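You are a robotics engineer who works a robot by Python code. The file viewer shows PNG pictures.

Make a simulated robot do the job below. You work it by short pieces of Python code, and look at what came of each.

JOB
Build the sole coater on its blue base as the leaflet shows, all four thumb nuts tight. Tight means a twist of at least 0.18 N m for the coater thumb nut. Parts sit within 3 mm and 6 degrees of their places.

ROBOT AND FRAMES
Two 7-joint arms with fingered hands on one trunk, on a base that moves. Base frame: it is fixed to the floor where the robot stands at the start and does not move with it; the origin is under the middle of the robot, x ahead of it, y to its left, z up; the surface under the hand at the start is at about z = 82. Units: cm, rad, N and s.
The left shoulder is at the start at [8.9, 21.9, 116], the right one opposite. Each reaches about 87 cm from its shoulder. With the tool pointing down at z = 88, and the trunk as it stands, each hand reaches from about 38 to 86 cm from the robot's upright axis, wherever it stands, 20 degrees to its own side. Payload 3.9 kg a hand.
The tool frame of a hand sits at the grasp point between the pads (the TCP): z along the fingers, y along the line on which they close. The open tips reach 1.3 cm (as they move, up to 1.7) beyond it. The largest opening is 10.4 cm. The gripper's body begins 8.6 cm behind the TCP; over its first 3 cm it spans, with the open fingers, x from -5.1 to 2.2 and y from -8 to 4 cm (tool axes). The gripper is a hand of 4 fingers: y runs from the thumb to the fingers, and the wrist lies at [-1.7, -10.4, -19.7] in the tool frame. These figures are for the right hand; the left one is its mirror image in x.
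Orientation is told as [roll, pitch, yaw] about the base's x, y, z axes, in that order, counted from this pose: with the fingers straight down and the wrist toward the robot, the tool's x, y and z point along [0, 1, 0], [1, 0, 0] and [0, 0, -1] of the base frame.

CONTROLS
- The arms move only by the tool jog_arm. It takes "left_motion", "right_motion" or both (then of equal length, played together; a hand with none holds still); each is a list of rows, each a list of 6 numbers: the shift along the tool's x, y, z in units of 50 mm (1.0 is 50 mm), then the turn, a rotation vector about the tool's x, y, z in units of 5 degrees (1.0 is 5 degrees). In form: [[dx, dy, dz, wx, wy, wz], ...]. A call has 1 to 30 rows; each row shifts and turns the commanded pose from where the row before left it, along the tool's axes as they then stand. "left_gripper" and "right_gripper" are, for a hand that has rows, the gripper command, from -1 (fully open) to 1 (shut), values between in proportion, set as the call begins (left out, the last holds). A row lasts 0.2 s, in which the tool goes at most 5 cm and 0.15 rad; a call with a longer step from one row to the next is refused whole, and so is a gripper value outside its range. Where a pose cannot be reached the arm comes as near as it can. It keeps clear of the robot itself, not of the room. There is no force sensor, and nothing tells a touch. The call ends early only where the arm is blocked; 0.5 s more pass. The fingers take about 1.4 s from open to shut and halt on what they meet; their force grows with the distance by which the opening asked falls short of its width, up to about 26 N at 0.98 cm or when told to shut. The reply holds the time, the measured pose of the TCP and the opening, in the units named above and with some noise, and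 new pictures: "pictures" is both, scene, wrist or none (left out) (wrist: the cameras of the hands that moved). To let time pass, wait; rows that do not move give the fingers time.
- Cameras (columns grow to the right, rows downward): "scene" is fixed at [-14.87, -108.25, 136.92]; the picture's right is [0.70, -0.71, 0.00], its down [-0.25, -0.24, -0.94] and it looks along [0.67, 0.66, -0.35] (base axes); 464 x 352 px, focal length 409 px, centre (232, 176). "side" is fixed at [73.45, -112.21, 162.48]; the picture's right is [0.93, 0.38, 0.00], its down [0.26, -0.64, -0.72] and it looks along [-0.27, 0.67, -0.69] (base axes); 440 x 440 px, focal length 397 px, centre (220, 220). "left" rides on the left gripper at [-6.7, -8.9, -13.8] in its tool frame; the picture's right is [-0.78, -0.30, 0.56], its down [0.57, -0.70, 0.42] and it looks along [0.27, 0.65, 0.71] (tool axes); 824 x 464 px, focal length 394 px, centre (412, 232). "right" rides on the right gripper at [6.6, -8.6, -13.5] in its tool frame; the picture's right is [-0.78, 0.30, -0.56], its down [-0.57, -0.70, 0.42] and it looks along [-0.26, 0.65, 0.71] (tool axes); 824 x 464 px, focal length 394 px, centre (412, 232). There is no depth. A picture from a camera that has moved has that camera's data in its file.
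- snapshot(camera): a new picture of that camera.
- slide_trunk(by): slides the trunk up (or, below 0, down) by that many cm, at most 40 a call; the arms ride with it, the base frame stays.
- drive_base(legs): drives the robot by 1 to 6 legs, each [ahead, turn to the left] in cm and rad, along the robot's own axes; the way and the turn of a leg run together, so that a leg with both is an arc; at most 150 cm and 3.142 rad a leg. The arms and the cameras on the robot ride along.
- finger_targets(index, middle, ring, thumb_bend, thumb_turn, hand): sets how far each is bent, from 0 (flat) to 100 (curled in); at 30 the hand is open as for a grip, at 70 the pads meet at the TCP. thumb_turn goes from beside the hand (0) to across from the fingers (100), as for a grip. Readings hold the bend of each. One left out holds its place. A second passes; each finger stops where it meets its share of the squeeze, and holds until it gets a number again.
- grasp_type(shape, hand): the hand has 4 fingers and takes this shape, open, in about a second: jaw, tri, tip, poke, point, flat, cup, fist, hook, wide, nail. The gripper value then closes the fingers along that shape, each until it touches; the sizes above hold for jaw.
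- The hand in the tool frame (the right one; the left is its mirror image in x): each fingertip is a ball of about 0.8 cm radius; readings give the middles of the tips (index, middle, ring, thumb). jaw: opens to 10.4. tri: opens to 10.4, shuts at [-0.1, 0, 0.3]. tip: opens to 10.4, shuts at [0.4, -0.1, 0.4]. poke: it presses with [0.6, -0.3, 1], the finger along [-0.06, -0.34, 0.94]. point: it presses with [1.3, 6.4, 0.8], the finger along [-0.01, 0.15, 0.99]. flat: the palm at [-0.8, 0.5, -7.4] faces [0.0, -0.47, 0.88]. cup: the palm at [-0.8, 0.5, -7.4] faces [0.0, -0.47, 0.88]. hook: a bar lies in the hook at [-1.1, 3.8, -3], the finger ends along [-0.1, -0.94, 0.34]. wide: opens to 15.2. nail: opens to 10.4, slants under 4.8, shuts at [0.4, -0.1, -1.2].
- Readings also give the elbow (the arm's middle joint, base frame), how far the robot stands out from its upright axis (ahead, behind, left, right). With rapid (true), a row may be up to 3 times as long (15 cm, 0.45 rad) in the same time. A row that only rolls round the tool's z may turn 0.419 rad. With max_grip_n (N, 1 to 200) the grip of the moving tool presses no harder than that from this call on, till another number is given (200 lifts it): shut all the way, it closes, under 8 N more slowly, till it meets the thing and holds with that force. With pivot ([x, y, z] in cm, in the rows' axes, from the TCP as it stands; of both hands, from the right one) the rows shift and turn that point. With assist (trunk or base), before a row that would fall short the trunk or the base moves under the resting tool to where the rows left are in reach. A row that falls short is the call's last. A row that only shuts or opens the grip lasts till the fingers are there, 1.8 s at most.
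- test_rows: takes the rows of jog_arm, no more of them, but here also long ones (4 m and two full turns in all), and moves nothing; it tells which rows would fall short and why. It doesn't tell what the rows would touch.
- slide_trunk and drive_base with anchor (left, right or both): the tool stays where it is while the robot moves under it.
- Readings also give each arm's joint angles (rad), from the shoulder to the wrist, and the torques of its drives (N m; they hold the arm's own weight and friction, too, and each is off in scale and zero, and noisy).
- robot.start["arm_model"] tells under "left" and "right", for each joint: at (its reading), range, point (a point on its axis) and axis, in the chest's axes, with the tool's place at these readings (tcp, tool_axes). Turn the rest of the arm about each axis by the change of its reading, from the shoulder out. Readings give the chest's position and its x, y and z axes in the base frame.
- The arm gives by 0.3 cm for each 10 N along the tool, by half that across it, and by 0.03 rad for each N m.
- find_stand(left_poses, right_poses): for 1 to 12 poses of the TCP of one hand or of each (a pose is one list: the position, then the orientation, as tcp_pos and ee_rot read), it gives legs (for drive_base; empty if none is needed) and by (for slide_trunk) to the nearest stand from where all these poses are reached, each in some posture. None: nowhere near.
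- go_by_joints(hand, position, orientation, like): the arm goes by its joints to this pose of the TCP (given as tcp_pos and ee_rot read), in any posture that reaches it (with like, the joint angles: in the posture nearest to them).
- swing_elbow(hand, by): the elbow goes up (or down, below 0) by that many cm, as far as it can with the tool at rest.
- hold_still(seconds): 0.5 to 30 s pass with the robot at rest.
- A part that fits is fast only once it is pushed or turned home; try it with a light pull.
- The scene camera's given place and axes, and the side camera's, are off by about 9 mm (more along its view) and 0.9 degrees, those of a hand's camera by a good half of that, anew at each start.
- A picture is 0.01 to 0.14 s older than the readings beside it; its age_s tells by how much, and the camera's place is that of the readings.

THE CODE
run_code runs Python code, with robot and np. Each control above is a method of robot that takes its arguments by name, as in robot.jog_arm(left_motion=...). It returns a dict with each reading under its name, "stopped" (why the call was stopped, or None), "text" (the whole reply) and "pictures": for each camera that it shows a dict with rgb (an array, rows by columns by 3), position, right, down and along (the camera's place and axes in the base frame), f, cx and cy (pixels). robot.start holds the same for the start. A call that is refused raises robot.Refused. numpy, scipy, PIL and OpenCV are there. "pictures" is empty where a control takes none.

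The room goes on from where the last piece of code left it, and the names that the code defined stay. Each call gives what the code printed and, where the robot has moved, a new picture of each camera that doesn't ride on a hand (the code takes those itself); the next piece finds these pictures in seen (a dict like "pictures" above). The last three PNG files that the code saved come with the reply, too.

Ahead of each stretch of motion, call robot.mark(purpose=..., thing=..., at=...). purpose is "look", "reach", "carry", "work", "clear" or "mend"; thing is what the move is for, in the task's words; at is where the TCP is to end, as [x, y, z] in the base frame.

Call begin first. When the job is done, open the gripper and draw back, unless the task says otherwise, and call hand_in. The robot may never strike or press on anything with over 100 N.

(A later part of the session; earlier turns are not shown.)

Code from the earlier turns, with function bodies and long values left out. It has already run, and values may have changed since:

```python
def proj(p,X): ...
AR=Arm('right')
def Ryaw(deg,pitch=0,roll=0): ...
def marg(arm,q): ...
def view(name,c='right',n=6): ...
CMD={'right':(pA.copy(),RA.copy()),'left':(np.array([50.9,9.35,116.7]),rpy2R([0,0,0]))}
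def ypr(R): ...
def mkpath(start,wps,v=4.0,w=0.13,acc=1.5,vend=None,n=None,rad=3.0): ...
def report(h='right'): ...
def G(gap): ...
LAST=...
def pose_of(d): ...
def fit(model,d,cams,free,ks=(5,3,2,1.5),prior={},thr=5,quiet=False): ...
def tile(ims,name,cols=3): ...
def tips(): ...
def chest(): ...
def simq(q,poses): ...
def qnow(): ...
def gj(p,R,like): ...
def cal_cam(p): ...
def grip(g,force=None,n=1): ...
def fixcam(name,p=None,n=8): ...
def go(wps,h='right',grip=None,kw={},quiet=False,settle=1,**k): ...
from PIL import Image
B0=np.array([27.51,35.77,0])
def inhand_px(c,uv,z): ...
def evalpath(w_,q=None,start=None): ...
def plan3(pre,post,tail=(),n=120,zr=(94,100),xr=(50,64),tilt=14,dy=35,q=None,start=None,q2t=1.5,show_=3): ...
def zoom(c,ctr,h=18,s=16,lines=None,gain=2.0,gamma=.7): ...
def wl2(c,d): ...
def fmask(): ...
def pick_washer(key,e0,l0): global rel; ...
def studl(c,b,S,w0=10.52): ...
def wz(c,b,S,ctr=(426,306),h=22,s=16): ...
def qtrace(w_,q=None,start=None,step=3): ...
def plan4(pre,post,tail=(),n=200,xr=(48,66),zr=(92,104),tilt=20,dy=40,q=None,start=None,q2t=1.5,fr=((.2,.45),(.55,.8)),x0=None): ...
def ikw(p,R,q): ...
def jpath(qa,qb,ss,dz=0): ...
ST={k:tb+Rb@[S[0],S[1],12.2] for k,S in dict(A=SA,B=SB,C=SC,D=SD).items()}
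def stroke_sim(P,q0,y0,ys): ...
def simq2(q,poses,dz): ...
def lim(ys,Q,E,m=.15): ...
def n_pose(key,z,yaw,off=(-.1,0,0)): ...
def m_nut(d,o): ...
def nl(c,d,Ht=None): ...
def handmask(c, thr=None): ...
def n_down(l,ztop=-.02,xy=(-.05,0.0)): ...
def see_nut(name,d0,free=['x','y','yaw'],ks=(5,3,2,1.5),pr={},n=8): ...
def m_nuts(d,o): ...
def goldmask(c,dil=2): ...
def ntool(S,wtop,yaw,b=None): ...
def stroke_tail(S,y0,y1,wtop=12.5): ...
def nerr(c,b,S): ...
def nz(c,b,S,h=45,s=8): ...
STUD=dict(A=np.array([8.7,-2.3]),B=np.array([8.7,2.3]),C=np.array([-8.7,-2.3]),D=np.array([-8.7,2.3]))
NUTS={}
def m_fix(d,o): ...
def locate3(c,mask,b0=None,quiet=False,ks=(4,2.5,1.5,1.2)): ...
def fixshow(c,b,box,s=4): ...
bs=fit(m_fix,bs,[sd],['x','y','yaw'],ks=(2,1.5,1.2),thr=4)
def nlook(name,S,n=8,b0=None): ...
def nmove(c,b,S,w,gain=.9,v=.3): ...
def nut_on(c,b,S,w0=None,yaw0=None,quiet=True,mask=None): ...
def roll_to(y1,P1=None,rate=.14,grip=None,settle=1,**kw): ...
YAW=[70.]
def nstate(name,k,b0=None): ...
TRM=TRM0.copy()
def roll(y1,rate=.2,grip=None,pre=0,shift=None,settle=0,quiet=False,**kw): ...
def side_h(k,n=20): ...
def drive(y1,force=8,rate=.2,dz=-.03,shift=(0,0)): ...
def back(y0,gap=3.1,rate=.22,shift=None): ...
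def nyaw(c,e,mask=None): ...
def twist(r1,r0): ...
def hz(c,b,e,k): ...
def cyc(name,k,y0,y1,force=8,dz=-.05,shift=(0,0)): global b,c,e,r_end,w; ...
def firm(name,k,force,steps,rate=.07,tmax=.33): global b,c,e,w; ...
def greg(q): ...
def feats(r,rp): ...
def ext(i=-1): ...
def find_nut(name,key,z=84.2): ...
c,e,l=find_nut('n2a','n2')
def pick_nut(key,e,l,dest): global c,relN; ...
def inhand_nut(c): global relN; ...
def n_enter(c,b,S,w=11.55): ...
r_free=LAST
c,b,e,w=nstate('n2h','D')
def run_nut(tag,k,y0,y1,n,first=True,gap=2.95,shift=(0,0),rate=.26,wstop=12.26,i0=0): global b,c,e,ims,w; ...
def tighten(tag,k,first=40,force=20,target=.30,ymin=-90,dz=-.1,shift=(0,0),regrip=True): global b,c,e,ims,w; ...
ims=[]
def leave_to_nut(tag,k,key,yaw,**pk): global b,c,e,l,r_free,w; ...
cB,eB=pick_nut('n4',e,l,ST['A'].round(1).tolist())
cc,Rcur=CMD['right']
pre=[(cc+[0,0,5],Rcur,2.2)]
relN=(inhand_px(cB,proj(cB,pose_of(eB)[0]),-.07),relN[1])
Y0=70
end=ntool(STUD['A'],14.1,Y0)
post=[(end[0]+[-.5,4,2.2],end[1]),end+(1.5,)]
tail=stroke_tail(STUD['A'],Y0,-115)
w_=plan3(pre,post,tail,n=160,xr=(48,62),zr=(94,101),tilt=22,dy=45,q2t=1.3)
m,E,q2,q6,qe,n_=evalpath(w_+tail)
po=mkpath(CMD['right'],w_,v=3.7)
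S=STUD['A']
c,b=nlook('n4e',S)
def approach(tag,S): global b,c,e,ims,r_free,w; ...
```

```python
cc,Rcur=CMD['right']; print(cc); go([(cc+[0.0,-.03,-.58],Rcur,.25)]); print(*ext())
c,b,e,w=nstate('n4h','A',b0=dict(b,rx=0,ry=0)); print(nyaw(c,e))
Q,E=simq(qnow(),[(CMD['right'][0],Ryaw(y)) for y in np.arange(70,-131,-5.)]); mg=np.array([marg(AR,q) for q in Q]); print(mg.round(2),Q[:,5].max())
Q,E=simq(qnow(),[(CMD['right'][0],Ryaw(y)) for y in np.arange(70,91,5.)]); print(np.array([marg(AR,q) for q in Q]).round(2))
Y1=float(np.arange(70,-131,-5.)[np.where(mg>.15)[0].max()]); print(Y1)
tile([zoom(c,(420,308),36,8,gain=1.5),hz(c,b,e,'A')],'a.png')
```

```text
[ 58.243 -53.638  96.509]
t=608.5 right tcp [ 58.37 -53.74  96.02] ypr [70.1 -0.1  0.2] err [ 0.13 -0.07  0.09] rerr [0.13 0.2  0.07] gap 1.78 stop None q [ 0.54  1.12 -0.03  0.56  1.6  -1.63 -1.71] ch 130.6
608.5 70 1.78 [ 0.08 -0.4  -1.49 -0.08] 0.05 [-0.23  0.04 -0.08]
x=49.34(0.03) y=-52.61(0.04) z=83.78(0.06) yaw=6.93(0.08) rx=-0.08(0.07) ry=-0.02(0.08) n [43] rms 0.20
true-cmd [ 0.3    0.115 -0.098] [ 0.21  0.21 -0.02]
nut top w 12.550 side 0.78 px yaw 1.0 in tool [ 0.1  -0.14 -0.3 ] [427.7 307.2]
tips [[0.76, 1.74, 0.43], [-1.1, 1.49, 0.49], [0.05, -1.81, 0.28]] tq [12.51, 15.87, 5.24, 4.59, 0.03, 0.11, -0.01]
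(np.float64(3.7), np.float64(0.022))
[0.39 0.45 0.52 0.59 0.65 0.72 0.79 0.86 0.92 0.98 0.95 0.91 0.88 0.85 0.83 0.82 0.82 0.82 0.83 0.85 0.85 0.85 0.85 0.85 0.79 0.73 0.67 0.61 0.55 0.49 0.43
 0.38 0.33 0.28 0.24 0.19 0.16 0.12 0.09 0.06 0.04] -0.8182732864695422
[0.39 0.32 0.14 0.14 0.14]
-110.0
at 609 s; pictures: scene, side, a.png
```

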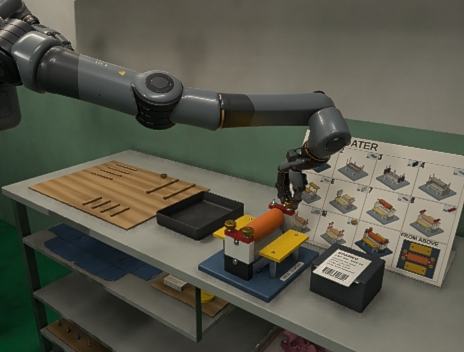

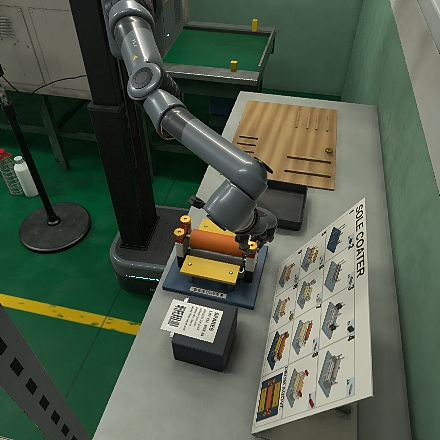

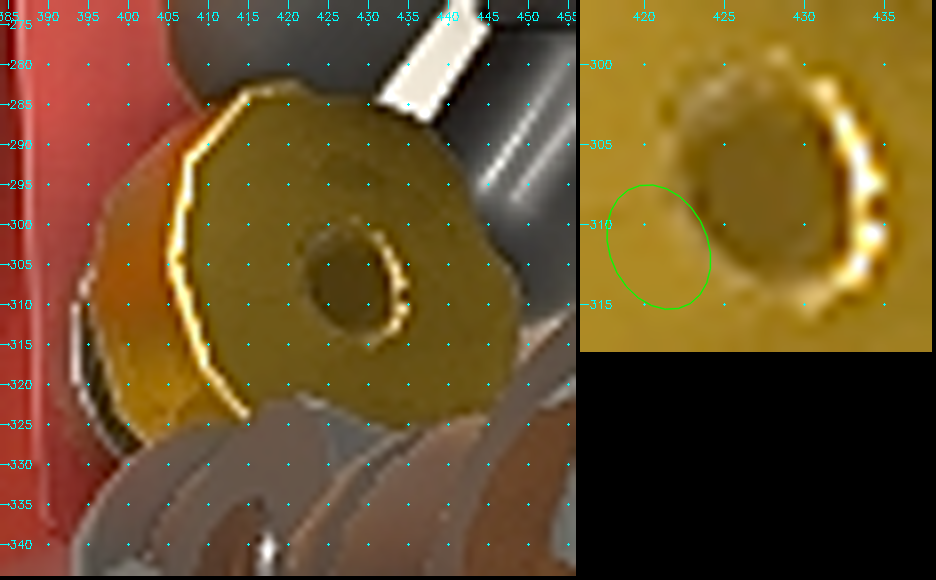

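```python
def run_nut(tag,k,y0,y1,n,first=True,gap=2.95,shift=(0,0),rate=.26,wstop=12.26,i0=0,dz0=-.05,dz=-.045):
    global c,b,e,w,ims
    for i in range(n):
        if first and i==0: roll(y1,rate=rate,shift=[shift[0],shift[1],dz0],quiet=True)
        else: roll(y1,rate=rate,grip=1,pre=3,shift=[shift[0]*(i==0),shift[1]*(i==0),dz],max_grip_n=10,quiet=True)
        x=ext(); print('END',*x,np.round(LAST['right_joint angles'],2),LAST['right_tcp_pos']); view(f'{tag}{i+i0}e',n=3)
        roll(y0,rate=rate,grip=G(gap),pre=2,quiet=True); print('BACK',*ext())
        p=view(f'{tag}{i+i0}',n=8); c=cal_cam(p); b=locate3(c,TRM,quiet=True,b0=B0); e,w=nut_on(c,b,STUD[k]); print('   yaw',nyaw(c,e)); ims.append(hz(c,b,e,k))
        if x[3][3]>.2 or w<wstop: break
    report()
B0=dict(x=49.4,y=-52.6,z=83.7,yaw=6.95,rx=0,ry=0)
robot.mark(purpose='work',thing='thumb nut',at=CMD['right'][0].round(1).tolist())
ims=[]; run_nut('n4s','A',68,-112,2,shift=(.03,0.02),gap=3.1)
tile(ims+[zoom(c,(420,312),44,4,gain=1.5)],'a.png')
```

```text
END 612.1 -112 1.73 [-0.32  0.07 -0.59 -0.02] 0.05 [ 0.04 -0.05 -0.03] [ 0.29  0.85 -0.04  1.24  0.23 -1.86  1.94] [58.37, -53.56, 95.99]
BACK 616.9 68 3.14 [-0.05  0.61 -1.33  0.06] 0.05 [-0.06 -0.01  0.07]
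nut top w 12.520 side 0.24 px yaw 28.7 in tool [ 0.01 -0.02 -0.36] [431.  306.2]
   yaw (np.float64(1.5), np.float64(0.008))
END 621.3 -112 1.65 [ 1.82 -2.84  1.1   0.04] 0.05 [-0.8   0.31  0.17] [ 0.28  0.91 -0.11  1.26  0.34 -1.85  2.  ] [58.29, -53.7, 95.99]
BACK 626.0 68 2.97 [ 0.31 -0.15 -1.67  0.11] 0.05 [-0.15  0.18  0.07]
nut top w 12.475 side 0.05 px yaw 28.8 in tool [ 0.04 -0.02 -0.32] [429.9 306.2]
   yaw (np.float64(1.0), np.float64(0.007))
t=626.0 right tcp [ 58.26 -53.78  95.95] ypr [67.9  0.  -0.2] err [-0.01 -0.13  0.12] rerr [-0.06 -0.16 -0.1 ] gap 2.97 stop None q [ 0.46  1.16 -0.08  0.65  1.71 -1.57 -1.65] ch 130.62
at 626 s; pictures: scene, side, a.png
```

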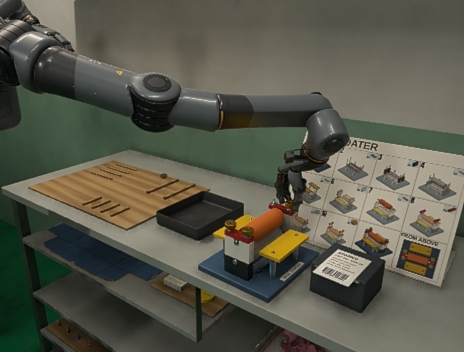

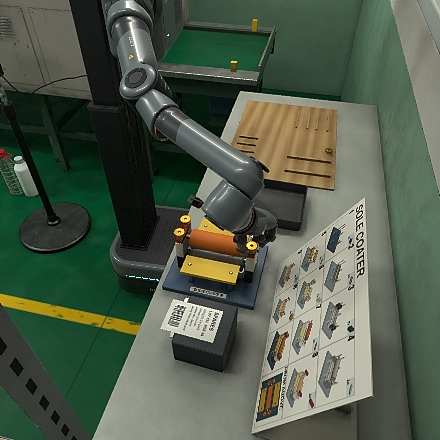

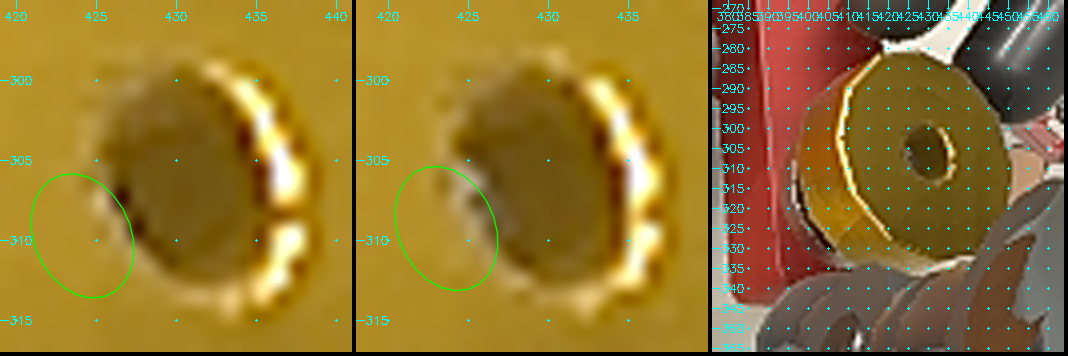

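```python
ims=[]; run_nut('n4s','A',70,-116,4,first=False,i0=2,gap=3.1,wstop=12.24,dz=-.035)
tile(ims+[zoom(c,(420,312),44,4,gain=1.5)],'a.png')
```

```text
END 630.7 -116 1.65 [-0.87 -1.56  1.14 -0.05] 0.06 [-0.46 -0.24  0.  ] [ 0.31  0.96 -0.18  1.23  0.42 -1.87  2.08] [58.46, -53.69, 95.8]
BACK 635.5 70 2.91 [ 0.08  0.36 -2.66  0.08] 0.05 [-0.16  0.1   0.06]
nut top w 12.435 side 1.15 px yaw 12.8 in tool [ 0.16 -0.25 -0.32] [426.3 307.9]
   yaw (np.float64(0.7), np.float64(0.012))
END 640.0 -116 1.43 [ 1.43 -2.04 -0.19  0.  ] 0.06 [-0.49  0.24  0.1 ] [ 0.31  1.01 -0.25  1.25  0.51 -1.85  2.13] [58.45, -53.74, 95.88]
BACK 644.9 70 2.92 [-0.11 -0.08 -0.89  0.07] 0.05 [-0.1   0.06  0.06]
nut top w 12.360 side 0.56 px yaw 23.1 in tool [ 0.05 -0.07 -0.31] [429.2 306.5]
   yaw (np.float64(23.5), np.float64(0.011))
END 649.4 -116 1.4 [-1.   -2.74 -0.37 -0.09] 0.05 [-0.34 -0.24 -0.03] [ 0.31  1.06 -0.31  1.26  0.59 -1.83  2.16] [58.29, -53.63, 95.9]
BACK 654.5 70 3.26 [-0.01  0.01 -1.63  0.04] 0.05 [-0.09  0.08  0.03]
nut top w 12.305 side 0.21 px yaw 24.1 in tool [ 0.04 -0.09 -0.18] [427.7 308.1]
   yaw (np.float64(22.9), np.float64(0.012))
END 659.5 -116 1.74 [ 1.52 -3.23  0.75  0.04] 0.06 [-0.8   0.15  0.17] [ 0.32  1.06 -0.32  1.26  0.59 -1.83  2.17] [58.45, -53.68, 95.7]
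BACK 664.4 70 3.04 [-0.04 -0.32 -0.83  0.08] 0.05 [-0.09  0.11  0.06]
nut top w 12.260 side 0.09 px yaw 19.3 in tool [ 0.14 -0.14 -0.19] [426.  307.9]
   yaw (np.float64(23.1), np.float64(0.011))
t=664.4 right tcp [ 58.5  -53.73  95.65] ypr [70.1  0.1  0. ] err [ 0.23 -0.08 -0.04] rerr [-0.11  0.04  0.07] gap 3.04 stop None q [ 0.56  1.16 -0.19  0.54  1.73 -1.59 -1.73] ch 130.65
at 664 s; pictures: scene, side, a.png
```

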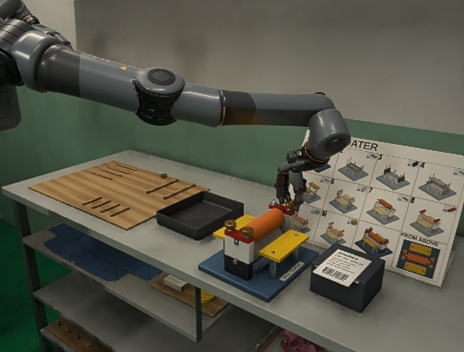

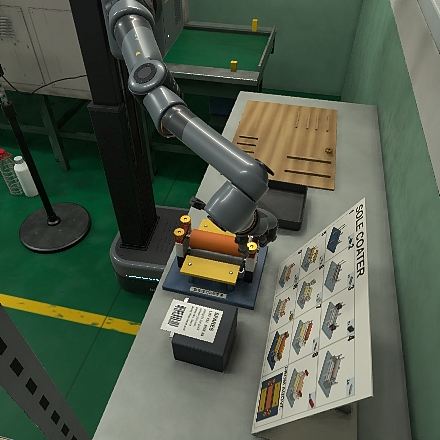

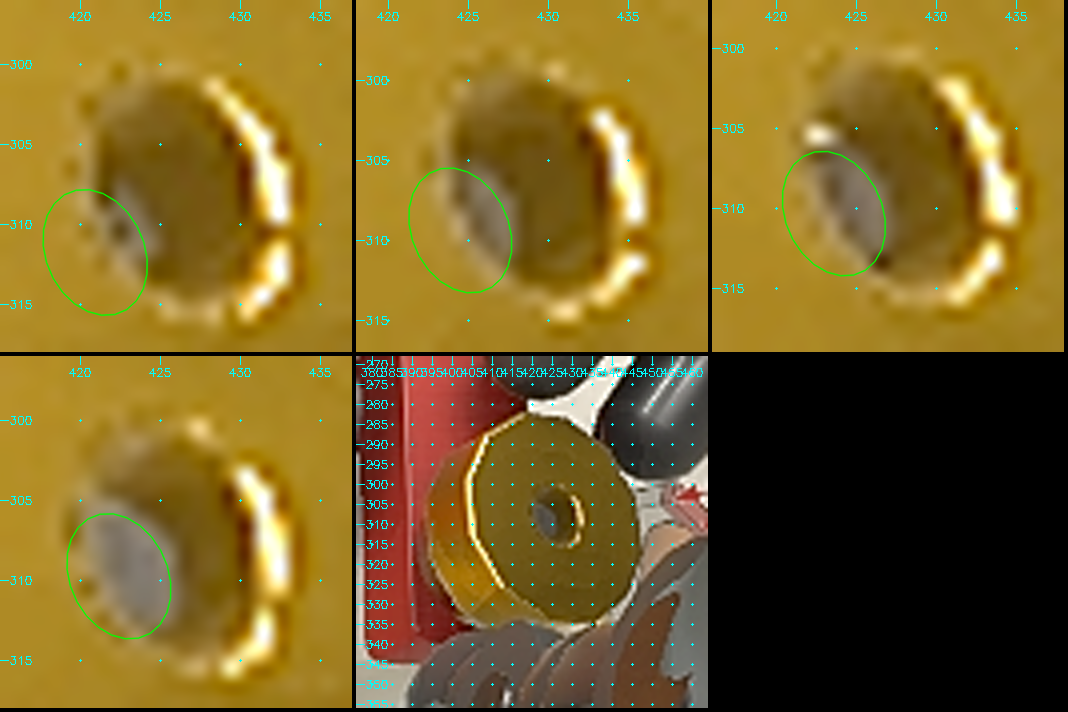

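```python
def tighten(tag,k,first=40,force=20,target=.30,ymin=-90,dz=-.1,shift=(0,0),regrip=True):
    global c,b,e,w,ims
    last=0; tw=[]
    for i in range(12):
        step=first if i==0 else (28 if last<.13 else (20 if last<.22 else 12))
        if YAW[0]-step<ymin: print('end of the stroke'); return False
        if i==0 and regrip: roll(YAW[0]-step,rate=.16,grip=1,pre=4,shift=[shift[0],shift[1],dz],max_grip_n=force,quiet=True)
        else: roll(YAW[0]-step,rate=.14,quiet=True)
        x=ext(); last=x[3][3]; tw.append(last); print(*x,tips()[[0,1,3]].tolist())
        p=view(f'{tag}{i}',n=6); c=cal_cam(p); b=locate3(c,TRM,quiet=True); e,w=nut_on(c,b,STUD[k]); print('   yaw',nyaw(c,e)); ims.append(zoom(c,(426,308),32,5,gain=1.3))
        if len(tw)>1 and min(tw[-2:])>target-.04 and np.mean(tw[-2:])>=target or last>.42: return True
ims=[]; print(tighten('n4t','A',first=75,dz=0,shift=(-.06,-.02),ymin=-114)); tile(ims,'a.png',cols=4)
```

```text
668.5 -5 1.43 [-0.48  0.65  2.38  0.22] 0.06 [0.13 0.11 0.2 ] [[0.75, 1.62, 0.38], [-1.14, 1.4, 0.39], [-0.33, -1.63, 0.26]]
nut top w 12.210 side 1.01 px yaw 22.6 in tool [ 0.05 -0.01 -0.14] [427.2 306.1]
   yaw (np.float64(24.0), np.float64(0.022))
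669.8 -17 1.39 [1.4  2.78 1.58 0.19] 0.05 [0.04 0.57 0.29] [[0.82, 1.7, 0.38], [-1.11, 1.16, 0.29], [-0.1, -1.56, 0.33]]
nut top w 12.195 side 1.08 px yaw 16.8 in tool [ 0.3   0.04 -0.14] [423.5 302.4]
   yaw (np.float64(15.1), np.float64(0.016))
671.1 -37 1.38 [2.72 2.6  3.3  0.37] 0.05 [-0.19  0.73  0.47] [[0.82, 1.7, 0.38], [-1.09, 1.1, 0.4], [-0.24, -1.63, 0.25]]
nut top w 12.240 side 0.13 px yaw 2.1 in tool [ 0.34  0.08 -0.1 ] [422.9 302.4]
   yaw (np.float64(4.9), np.float64(0.005))
672.4 -49 1.24 [8.2  5.65 2.08 0.25] 0.05 [-0.26  2.08  0.58] [[0.73, 1.81, 0.54], [-1.11, 0.68, 0.23], [-0.09, -1.59, 0.3]]
nut top w 12.310 side 1.01 px yaw 1.9 in tool [ 0.78  0.06 -0.19] [416.3 296.3]
   yaw (np.float64(3.2), np.float64(0.011))
673.6 -61 1.27 [10.69  2.23  2.02  0.28] 0.05 [-0.91  2.03  0.65] [[0.77, 1.66, 0.4], [-1.12, 0.52, -0.02], [-0.22, -1.53, 0.21]]
nut top w 12.280 side 0.86 px yaw 0.4 in tool [ 0.71  0.04 -0.2 ] [417.5 297.6]
   yaw (np.float64(29.6), np.float64(0.02))
674.7 -73 1.39 [11.86 -3.69 -0.91  0.22] 0.05 [-1.33  1.72  0.61] [[0.77, 1.66, 0.4], [-1.08, 0.69, 0.04], [0.04, -1.6, 0.34]]
nut top w 12.190 side 0.12 px yaw 27.1 in tool [0.42 0.14 0.05] [420.1 301.3]
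   yaw (np.float64(29.4), np.float64(0.015))
675.8 -85 1.38 [ 8.1  -2.05  0.97  0.39] 0.05 [-1.06  1.18  0.63] [[0.77, 1.66, 0.4], [-1.07, 0.82, 0.08], [-0.22, -1.66, 0.26]]
nut top w 12.180 side 0.91 px yaw 26.6 in tool [0.3  0.12 0.11] [420.9 302.7]
   yaw (np.float64(26.6), np.float64(0.017))
676.9 -97 1.35 [14.68 -4.41  1.67  0.31] 0.05 [-2.    2.54  0.84] [[0.81, 1.69, 0.29], [-1.04, 0.71, 0.17], [-0.2, -1.46, 0.23]]
nut top w 13.030 side 1.93 px yaw 28.3 in tool [ 0.53  0.07 -0.71] [426.7 294.8]
   yaw (np.float64(28.3), np.float64(0.017))
True
at 677 s; pictures: scene, side, a.png
```

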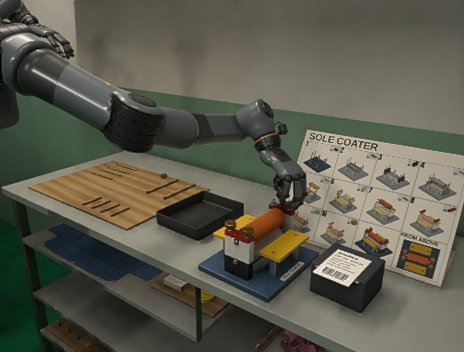

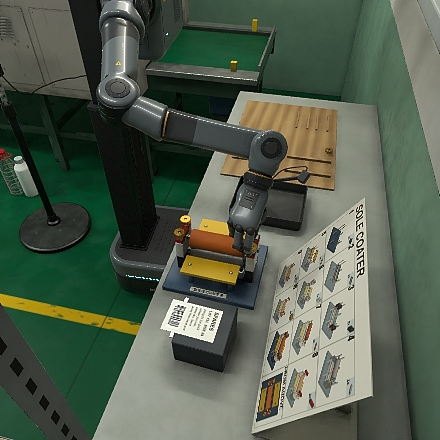

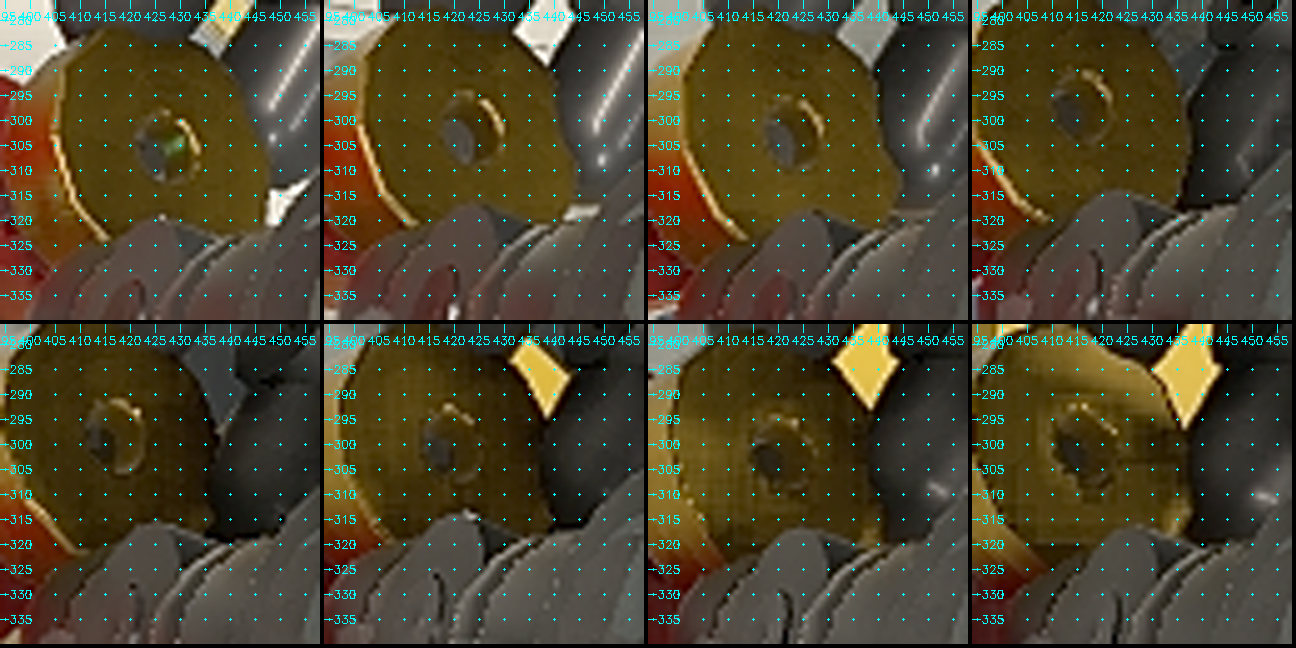

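```python
NUTS['A']=12.18
robot.mark(purpose='clear',thing='thumb nut',at=(CMD['right'][0]+[0,0,3.5]).round(1).tolist())
grip(G(3.4),n=2); print(*ext())
del NUTS['A']
c,b,e,w=nstate('n4r','A'); print(nyaw(c,e)); NUTS['A']=12.18
sd=fixcam('side',n=16); sm=np.zeros(sd['rgb'].shape[:2],np.uint8); sm[:255,222:280]=1; sd['mask']=sm
bs2=fit(m_fix,bs,[sd],['x','y','yaw'],ks=(3,2,1.5,1.2),thr=4); print(bs)
tile([zoom(c,(420,306),45,8,gain=1.4),hz(c,b,e,'A')],'a.png'); Image.fromarray(c['rgb']).save('b.png')
```

```text
t=678.6 right tcp [ 58.49 -53.88  95.71] ypr [-96.9  -0.2  -0.1] err [ 0.28 -0.21  0.02] rerr [-0.16  0.08  0.06] gap 3.35 stop None q [ 0.17  1.18 -0.33  1.44  0.61 -1.64  2.  ] ch 130.77
 tips [[0.87, 2.46, 0.45], [-1.17, 2.52, 0.47], [-3.0, -0.64, -5.45], [0.05, -2.67, 0.33]] [57.0, 57.0, 95.0, 57.0, 100.0]
678.6 -97 3.35 [-0.04 -0.17 -0.35 -0.05] 0.05 [ 0.    0.01 -0.04]
x=49.39(0.04) y=-52.53(0.03) z=83.41(0.04) yaw=6.85(0.11) rx=-0.05(0.06) ry=0.03(0.11) n [52] rms 0.26
true-cmd [ 0.371 -0.096  0.227] [-0.1   0.11  0.04]
nut top w 12.185 side 2.12 px yaw 29.4 in tool [-0.19 -0.09  0.16] [426.5 310.9]
tips [[0.87, 2.46, 0.45], [-1.17, 2.52, 0.47], [0.05, -2.67, 0.33]] tq [10.61, 13.86, 8.76, 2.62, -1.25, 0.02, 0.03]
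(np.float64(28.5), np.float64(0.017))
x=49.62(0.03) y=-52.58(0.04) yaw=6.97(0.26) n [75] rms 0.27
{'x': 49.558066122223934, 'y': -52.531237490054934, 'z': 83.617181896354, 'yaw': 6.735534660829611, 'rx': -0.19426700364094016, 'ry': 0.029235780866106093}
at 679 s; pictures: scene, side, a.png, b.png
```

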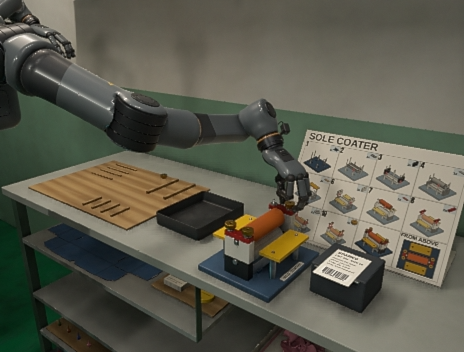

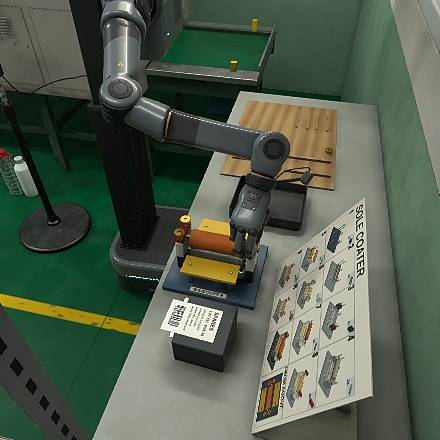

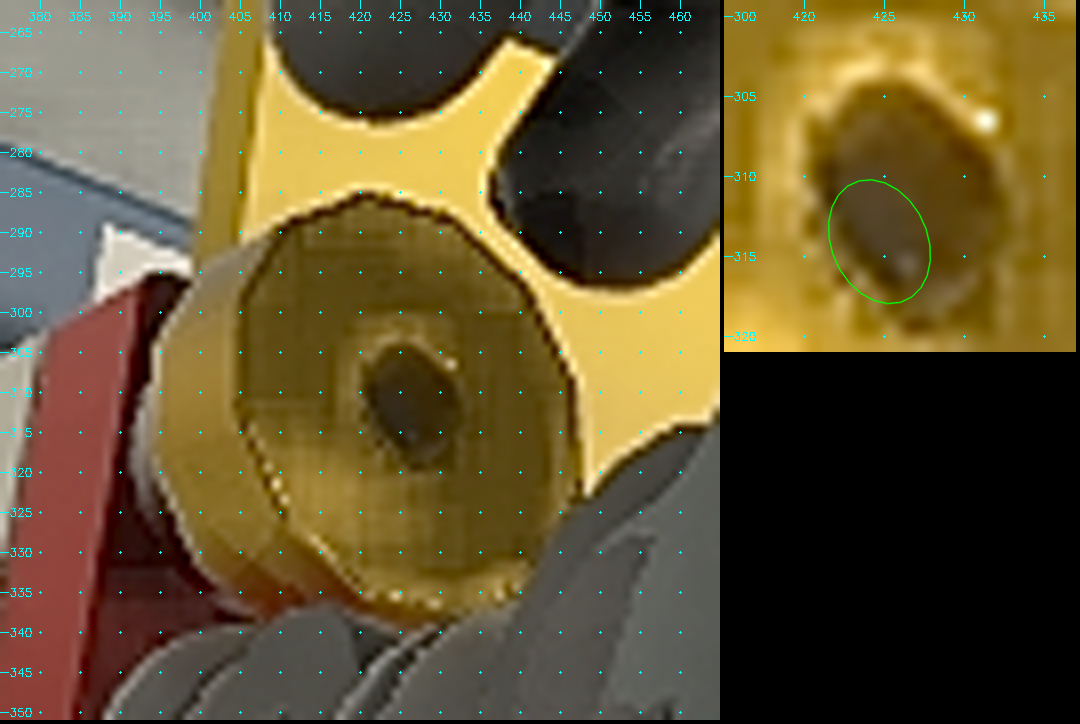

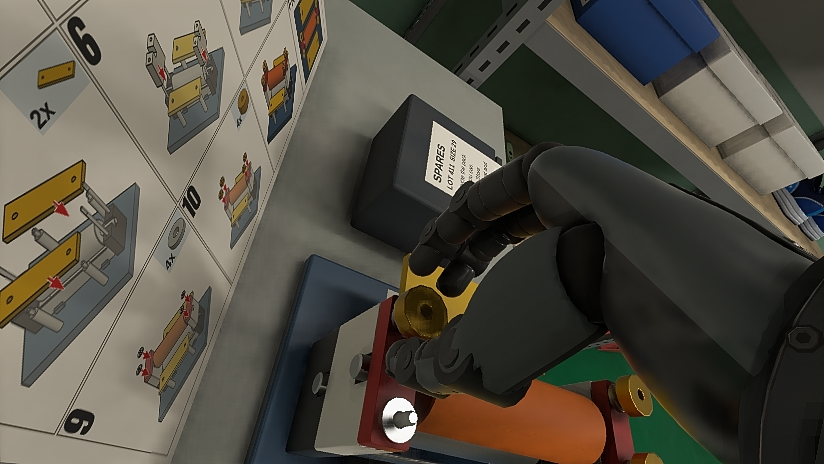

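```python
cc,Rcur=CMD['right']; key='n3'; yaw=25
pre=[(cc+[0,0,3.5],Rcur,2)]; post=[n_pose(key,90,yaw),n_pose(key,86.2,yaw)+(2,)]; tail=[n_pose(key,84.1,yaw)]
w_=plan3(pre,post,tail,n=120,xr=(52,66),zr=(96,102)); m,E,q2,q6,qe,n_=evalpath(w_+tail); qtrace(w_+tail)
assert m>.1 and E<.005 and q2<1.8
robot.mark(purpose='reach',thing='thumb nut',at=tail[0][0].round(1).tolist())
go(w_,kw=dict(max_grip_n=10)); r_free=LAST; print(tips().tolist())
c,e,l=find_nut(key+'a',key); tile([zoom(c,proj(c,pose_of(e)[0]),60,7,gain=1.4,lines=nl(c,e))],'a.png')
```

```text
via [62.3  0.5 96.   0.   0.   0. ] marg 0.31 q2 1.23 q6 -0.78 [ 0.8   0.43 -1.17  1.17  0.42 -0.78  0.95] 23
[ 58. -54.  97.] [-97.   0.   0.] [ 0.15  1.2  -0.3   1.47  0.63 -1.67  1.99] 0.34
[ 59. -48.  99.] [-85.   0.   0.] [ 0.12  1.22 -0.31  1.67  0.61 -1.68  1.95] 0.33
[ 60. -36.  97.] [-64.   0.   0.] [ 0.18  1.17 -0.46  1.86  0.5  -1.62  1.85] 0.39
[ 62. -25.  96.] [-42.   0.   0.] [ 0.32  1.08 -0.64  1.92  0.4  -1.53  1.69] 0.48
[ 63. -14.  94.] [-20.   0.   0.] [ 0.47  0.94 -0.83  1.85  0.33 -1.39  1.5 ] 0.62
[65. -3. 92.] [1. 0. 0.] [ 0.63  0.76 -0.98  1.68  0.34 -1.2   1.27] 0.81
[66.  8. 90.] [22.  0.  0.] [ 0.81  0.55 -1.11  1.4   0.45 -0.96  0.98] 0.96
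[66. 10. 85.] [25.  0.  0.] [ 0.81  0.45 -1.16  1.21  0.44 -0.82  0.95] 0.85
[66. 10. 84.] [25.  0.  0.] [ 0.8   0.43 -1.17  1.17  0.42 -0.78  0.95] 0.83
t=683.7 right tcp [66.31  9.73 86.22] ypr [25.2 -0.1 -0. ] err [ 0.   -0.06  0.02] rerr [ 0.02 -0.05  0.15] gap 3.4 stop None q [ 0.81  0.46 -1.14  1.24  0.44 -0.84  0.93] ch 130.76
[[0.88, 2.35, 0.4], [-1.17, 2.52, 0.47], [-3.0, -0.64, -5.45], [0.05, -2.67, 0.33]]
x=66.33(0.01) y=9.67(0.00) n [65] rms 0.25
x=66.33(0.01) y=9.67(0.00) yaw=15.93(1.29) n [66] rms 0.21
in tool [-0.07 -0.04  2.04]
at 684 s; pictures: scene, side, a.png
```

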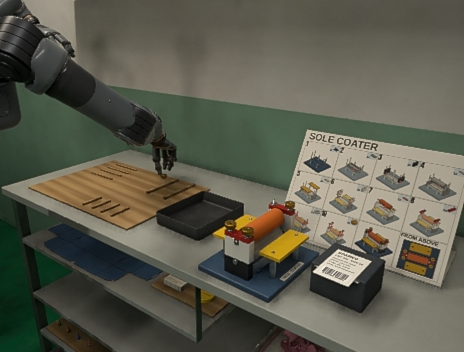

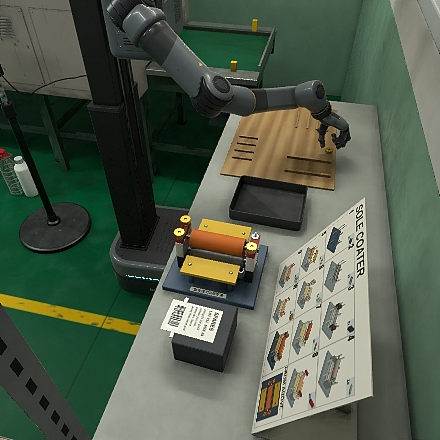

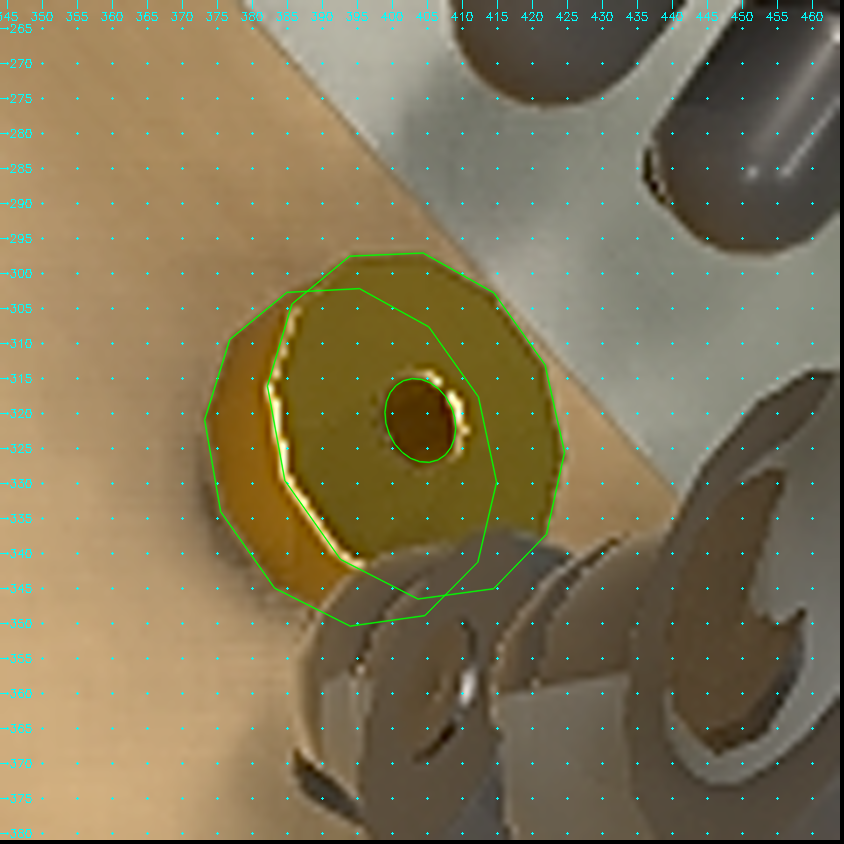

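```python
cB,eB=pick_nut('n3',e,l,ST['B'].round(1).tolist())
relN=(inhand_px(cB,proj(cB,pose_of(eB)[0]),relN[0][2]-.08),relN[1])
cc,Rcur=CMD['right']; Y0=82; end=ntool(STUD['B'],14.1,Y0); pre=[(cc+[0,0,5],Rcur,2.2)]; post=[(end[0]+[0,4,2.2],end[1]),end+(1.5,)]; tail=stroke_tail(STUD['B'],Y0,-108)
w_=plan3(pre,post,tail,n=220,xr=(48,64),zr=(94,101),tilt=24,dy=45,q2t=1.3); qtrace(w_+tail)
```

```text
t=684.6 right tcp [66.38  9.8  84.26] ypr [25.2 -0.1 -0. ] err [0.1  0.04 0.04] rerr [ 0.02 -0.05  0.15] gap 3.4 stop None q [ 0.79  0.42 -1.15  1.17  0.41 -0.79  0.94] ch 130.76
Fz -0.4
x=66.36(0.01) y=9.66(0.01) n [71] rms 0.29
x=66.35(0.01) y=9.65(0.00) yaw=15.25(1.47) n [66] rms 0.20
in tool [-0.07 -0.06  0.03]
t=686.4 right tcp [66.38  9.78 84.27] ypr [25.2 -0.1 -0. ] err [0.1  0.02 0.05] rerr [ 0.02 -0.05  0.15] gap 1.77 stop None q [ 0.79  0.42 -1.15  1.17  0.41 -0.79  0.94] ch 130.76
[[0.83, 1.7, 0.43], [-1.11, 1.75, 0.37], [0.04, -1.65, 0.26]]
x=66.62(0.01) y=9.71(0.01) n [39] rms 0.24
x=66.62(0.01) y=9.70(0.01) yaw=17.05(2.18) n [39] rms 0.20
in tool [-0.12  0.23  0.04]
via [62.   0.5 94.5  0.   0.   0. ] marg 0.35 q2 1.88 q6 -0.14 [ 0.48  1.42 -0.86  1.55  1.01 -1.64  2.41] 48
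[66. 10. 86.] [25.  0.  0.] [ 0.8   0.45 -1.14  1.22  0.43 -0.83  0.93] 0.85
[66.  5. 90.] [30.  0.  0.] [ 0.77  0.66 -1.09  1.49  0.54 -0.88  0.81] 1.02
[64. -6. 92.] [42.  0.  0.] [ 0.68  1.06 -1.05  1.76  0.88 -0.7   0.45] 0.76
[ 62. -18.  95.] [54.  0.  0.] [ 0.67  1.4  -1.03  1.82  1.53 -0.57 -0.23] 0.69
[ 60. -30.  97.] [66.  0.  0.] [ 0.55  1.55 -0.86  1.64  2.15 -0.8  -1.02] 0.72
[ 58. -41.  99.] [78.  0.  0.] [ 0.5   1.56 -0.76  1.29  2.35 -1.2  -1.51] 0.52
[ 58. -47.  99.] [82.  0.  0.] [ 0.55  1.47 -0.75  1.    2.31 -1.41 -1.71] 0.55
[ 58. -49.  96.] [78.  0.  0.] [ 0.55  1.4  -0.75  0.86  2.29 -1.4  -1.74] 0.57
[ 58. -49.  96.] [55.  0.  0.] [ 0.37  1.58 -0.75  1.15  2.46 -1.02 -1.43] 0.41
[ 58. -49.  96.] [33.  0.  0.] [ 0.28  1.74 -0.82  1.4   2.51 -0.63 -1.07] 0.35
[ 58. -49.  96.] [11.  0.  0.] [ 0.34  1.86 -1.02  1.67  2.03 -0.25 -0.23] 0.71
[ 58. -49.  96.] [-11.   0.   0.] [ 0.17  1.88 -1.02  1.76  0.67 -0.22  1.42] 0.69
[ 58. -49.  96.] [-34.   0.   0.] [ 0.18  1.84 -0.96  1.83  0.66 -0.57  1.75] 0.68
[ 58. -49.  96.] [-56.   0.   0.] [ 0.25  1.75 -0.92  1.84  0.76 -0.95  1.94] 0.68
[ 58. -49.  96.] [-78.   0.   0.] [ 0.34  1.61 -0.89  1.76  0.87 -1.28  2.13] 0.72
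[ 58. -49.  96.] [-100.    0.    0.] [ 0.45  1.47 -0.87  1.62  0.97 -1.56  2.33] 0.45
[ 58. -49.  96.] [-108.    0.    0.] [ 0.48  1.42 -0.86  1.55  1.01 -1.64  2.41] 0.37
at 686 s; pictures: scene, side, a.png
```

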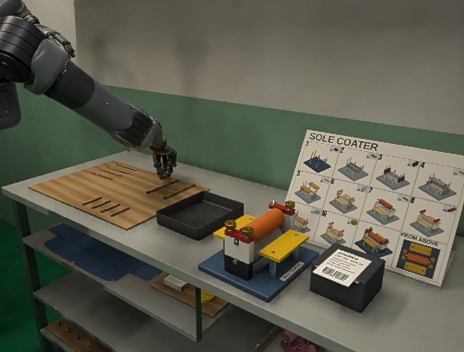

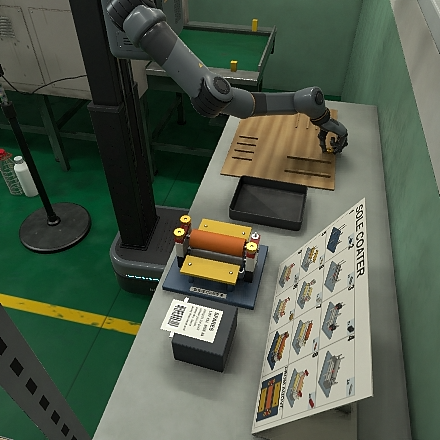

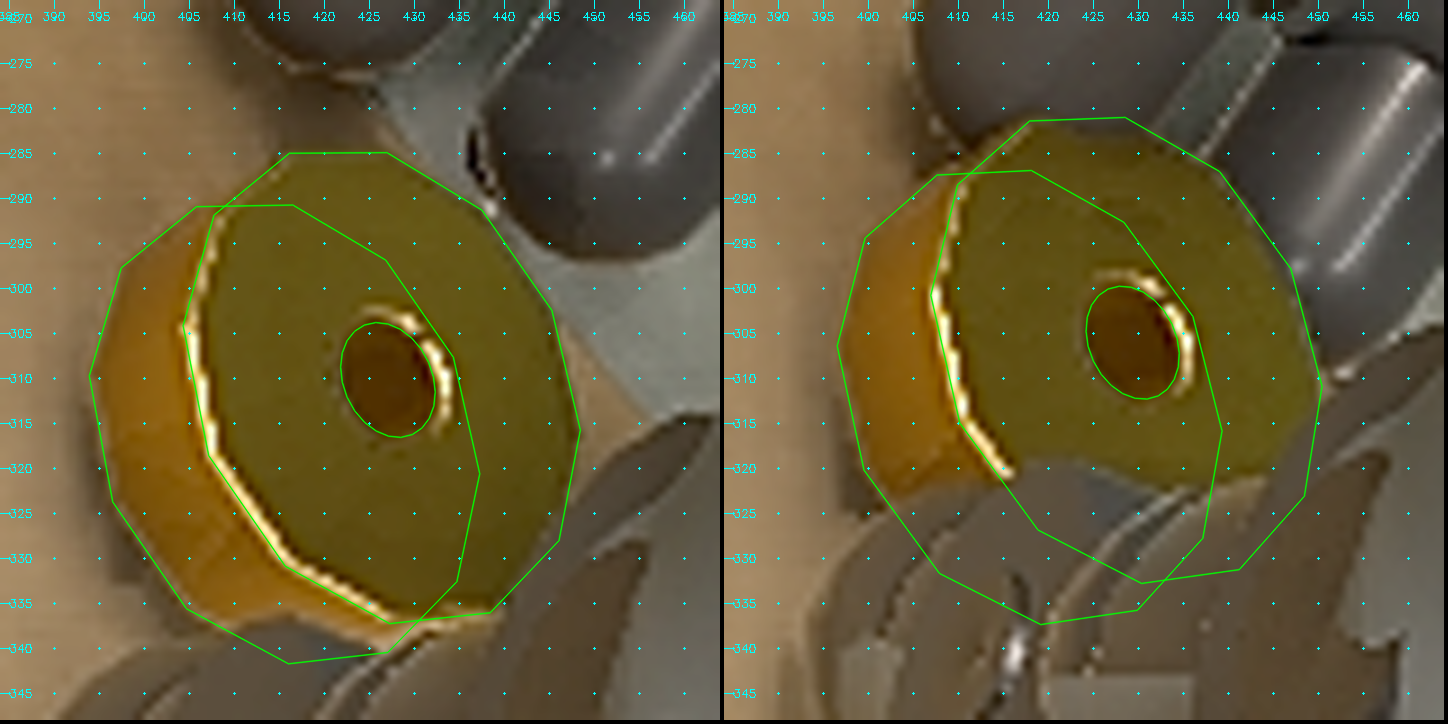

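```python
ch,Rh=chest()
P=ntool(STUD['B'],12.4,0)[0]
for like in([-0.25,1.0,0.2,1.75,.55,-1.1,.75],[-0.05,.65,0.4,1.72,.3,-1.3,.4]):
    q0,_=ikw(P,Ryaw(-30),like); up=np.arange(-30,111,5.);dn=np.arange(-30,-161,-5.)
    Qu,Eu=stroke_sim(P,q0,0,up); print(q0.round(2),lim(up,Qu,Eu),lim(dn,*stroke_sim(P,q0,0,dn)),Qu[:,5].max())
q0,_=ikw(P,Ryaw(-30),[-0.2,.9,0.27,1.75,.5,-1.15,.65]); Y0=82
Qu,Eu=stroke_sim(P,q0,0,np.linspace(-30,Y0,24)); end=ntool(STUD['B'],14.1,Y0); mid=(end[0]+[0,4,2.6],end[1])
qb=simq(Qu[-1],mkpath((P,end[1]),[end,mid]))[0][-1]
qa=simq(qnow(),mkpath(CMD['right'],[(cc+[0,0,8],Rcur)]))[0][-1]; print(qa.round(2),qb.round(2))
for p_,R_ in jpath(qa,qb,np.linspace(0,1,11)): print(p_.round(1),ypr(R_).round())
# the same sweep as a tool path
w_=[(cc+[0,0,5],Rcur,2.2)]+jpath(qa,qb,[.25,.5,.75])+[mid,end+(1.5,)]; tail=stroke_tail(STUD['B'],Y0,-105); print(evalpath(w_+tail))
```

```text
[-0.27  0.94  0.18  1.78  0.5  -1.11  0.83] (np.float64(100.0), array([ 0.697,  1.06 , -0.229,  0.502,  1.552, -1.838, -2.091])) (np.float64(-95.0), array([ 0.148,  0.74 ,  0.04 ,  1.5  ,  0.089, -1.823,  1.715])) -0.8633244653830636
[-0.08  0.56  0.4   1.75  0.28 -1.28  0.48] (np.float64(95.0), array([ 0.585,  1.021,  0.027,  0.634,  1.412, -1.852, -1.966])) (np.float64(-105.0), array([ 0.343,  0.409,  0.364,  1.326, -0.403, -1.831,  1.548])) -1.1835830910548857
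[ 0.84  0.54 -1.08  1.41  0.5  -0.98  0.91] [ 0.24  1.15  0.1   1.17  1.71 -1.67 -1.48]
[66.3  9.8 92.2] [25. -0. -0.]
[67.8  2.1 90.8] [25.  7. -3.]
[68.2 -5.3 89.7] [27. 13. -4.]
[ 67.6 -12.3  89.1] [31. 19. -3.]
[ 66.4 -18.8  89. ] [36. 23.  0.]
[ 64.9 -24.6  89.5] [43. 24.  4.]
[ 63.2 -29.9  90.6] [51. 22.  8.]
[ 61.6 -34.6  92.2] [59. 18. 10.]
[ 60.1 -38.7  94.3] [66. 13. 10.]
[ 58.8 -42.2  97. ] [74.  6.  6.]
[ 57.7 -45.2 100.2] [82.  0. -0.]
(np.float64(0.3285328122114459), np.float64(0.00016778827123372712), np.float64(1.8709620448631825), np.float64(-0.15420593033611085), array([ 0.352,  1.357, -0.676,  1.561,  0.899, -1.679,  2.328]), 50)
at 686 s; pictures: none, as the robot has not moved
```

```python
w0=[(cc+[0,0,4],Rcur,2.2),(cc+[-1.5,-7,13],Ryaw(32))]
qa=simq(qnow(),mkpath(CMD['right'],w0))[0][-1]; pp=jpath(qa,qb,np.linspace(0,1,11)); print([p_.round(0).tolist() for p_,_ in pp])
assert min(p_[2] for p_,_ in pp)>93
robot.mark(purpose='carry',thing='thumb nut',at=ST['B'].round(1).tolist())
go(w0,settle=0); gj(*mid,qb)
go([end+(1.8,)]); YAW[0]=Y0; print(tips().tolist())
S=STUD['B']; c,b=nlook('n3e',S,b0=B0); inhand_nut(c); print(nerr(c,b,S))
tile([nz(c,b,S),fixshow(c,b,(120,120,520,460),2)],'a.png')
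Q,E=simq(qnow(),[(CMD['right'][0]-[0,0,1.7],Ryaw(y)) for y in np.arange(Y0,-131,-5.)]); mg=np.array([marg(AR,q) for q in Q]); print(mg.round(2),Q[:,5].max())
```

```text
[[65.0, 3.0, 97.0], [67.0, -4.0, 96.0], [67.0, -10.0, 96.0], [67.0, -16.0, 95.0], [67.0, -22.0, 95.0], [65.0, -27.0, 95.0], [64.0, -31.0, 95.0], [62.0, -36.0, 96.0], [61.0, -39.0, 97.0], [59.0, -42.0, 99.0], [58.0, -45.0, 100.0]]
t=688.3 right tcp [64.84  2.71 97.38] ypr [32.1 -0.2 -0.1] err [ 0.06 -0.05  0.16] rerr [-0.01 -0.21  0.14] gap 1.67 stop None q [ 0.8   0.84 -1.03  1.73  0.68 -0.97  0.77] ch 130.73
t=691.2 right tcp [ 57.77 -45.13 100.36] ypr [81.9  0.2 -0.2] err [0.02 0.12 0.12] rerr [-0.25 -0.14 -0.12] gap 1.87 stop None q [ 0.23  1.17  0.08  1.18  1.74 -1.65 -1.47] ch 130.61
t=692.4 right tcp [ 57.76 -49.24  97.8 ] ypr [81.9 -0.3  0.2] err [0.01 0.01 0.16] rerr [ 0.31  0.13 -0.07] gap 1.89 stop None q [ 0.37  1.14  0.01  0.89  1.67 -1.7  -1.66] ch 130.61
[[0.81, 1.75, 0.27], [-1.11, 1.75, 0.37], [-2.94, -0.37, -6.41], [0.04, -1.65, 0.26]]
x=49.54(0.01) y=-52.58(0.01) z=83.72(0.01) yaw=7.02(0.04) rx=-0.06(0.05) ry=0.08(0.06) n [68] rms 0.29
err [-0.026  0.054 12.715] true-cmd [-0.027  0.045 -0.006] [ 0.37  0.11 -0.21]
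x=57.92(0.01) y=-49.22(0.01) yaw=81.32(2.38) n [29] rms 0.17
[429.8 307.2] [-0.12  0.13 -0.04]
[-0.003  0.    12.715]
[0.33 0.39 0.45 0.51 0.57 0.64 0.7  0.76 0.83 0.89 0.95 0.92 0.88 0.85 0.83 0.81 0.8  0.79 0.77 0.76 0.75 0.74 0.73 0.73 0.74 0.74 0.7  0.64 0.58 0.52 0.47
 0.41 0.35 0.3  0.25 0.2  0.16 0.12 0.08 0.04 0.04 0.03 0.03] -0.8690080609084517
at 692 s; pictures: scene, side, a.png
```

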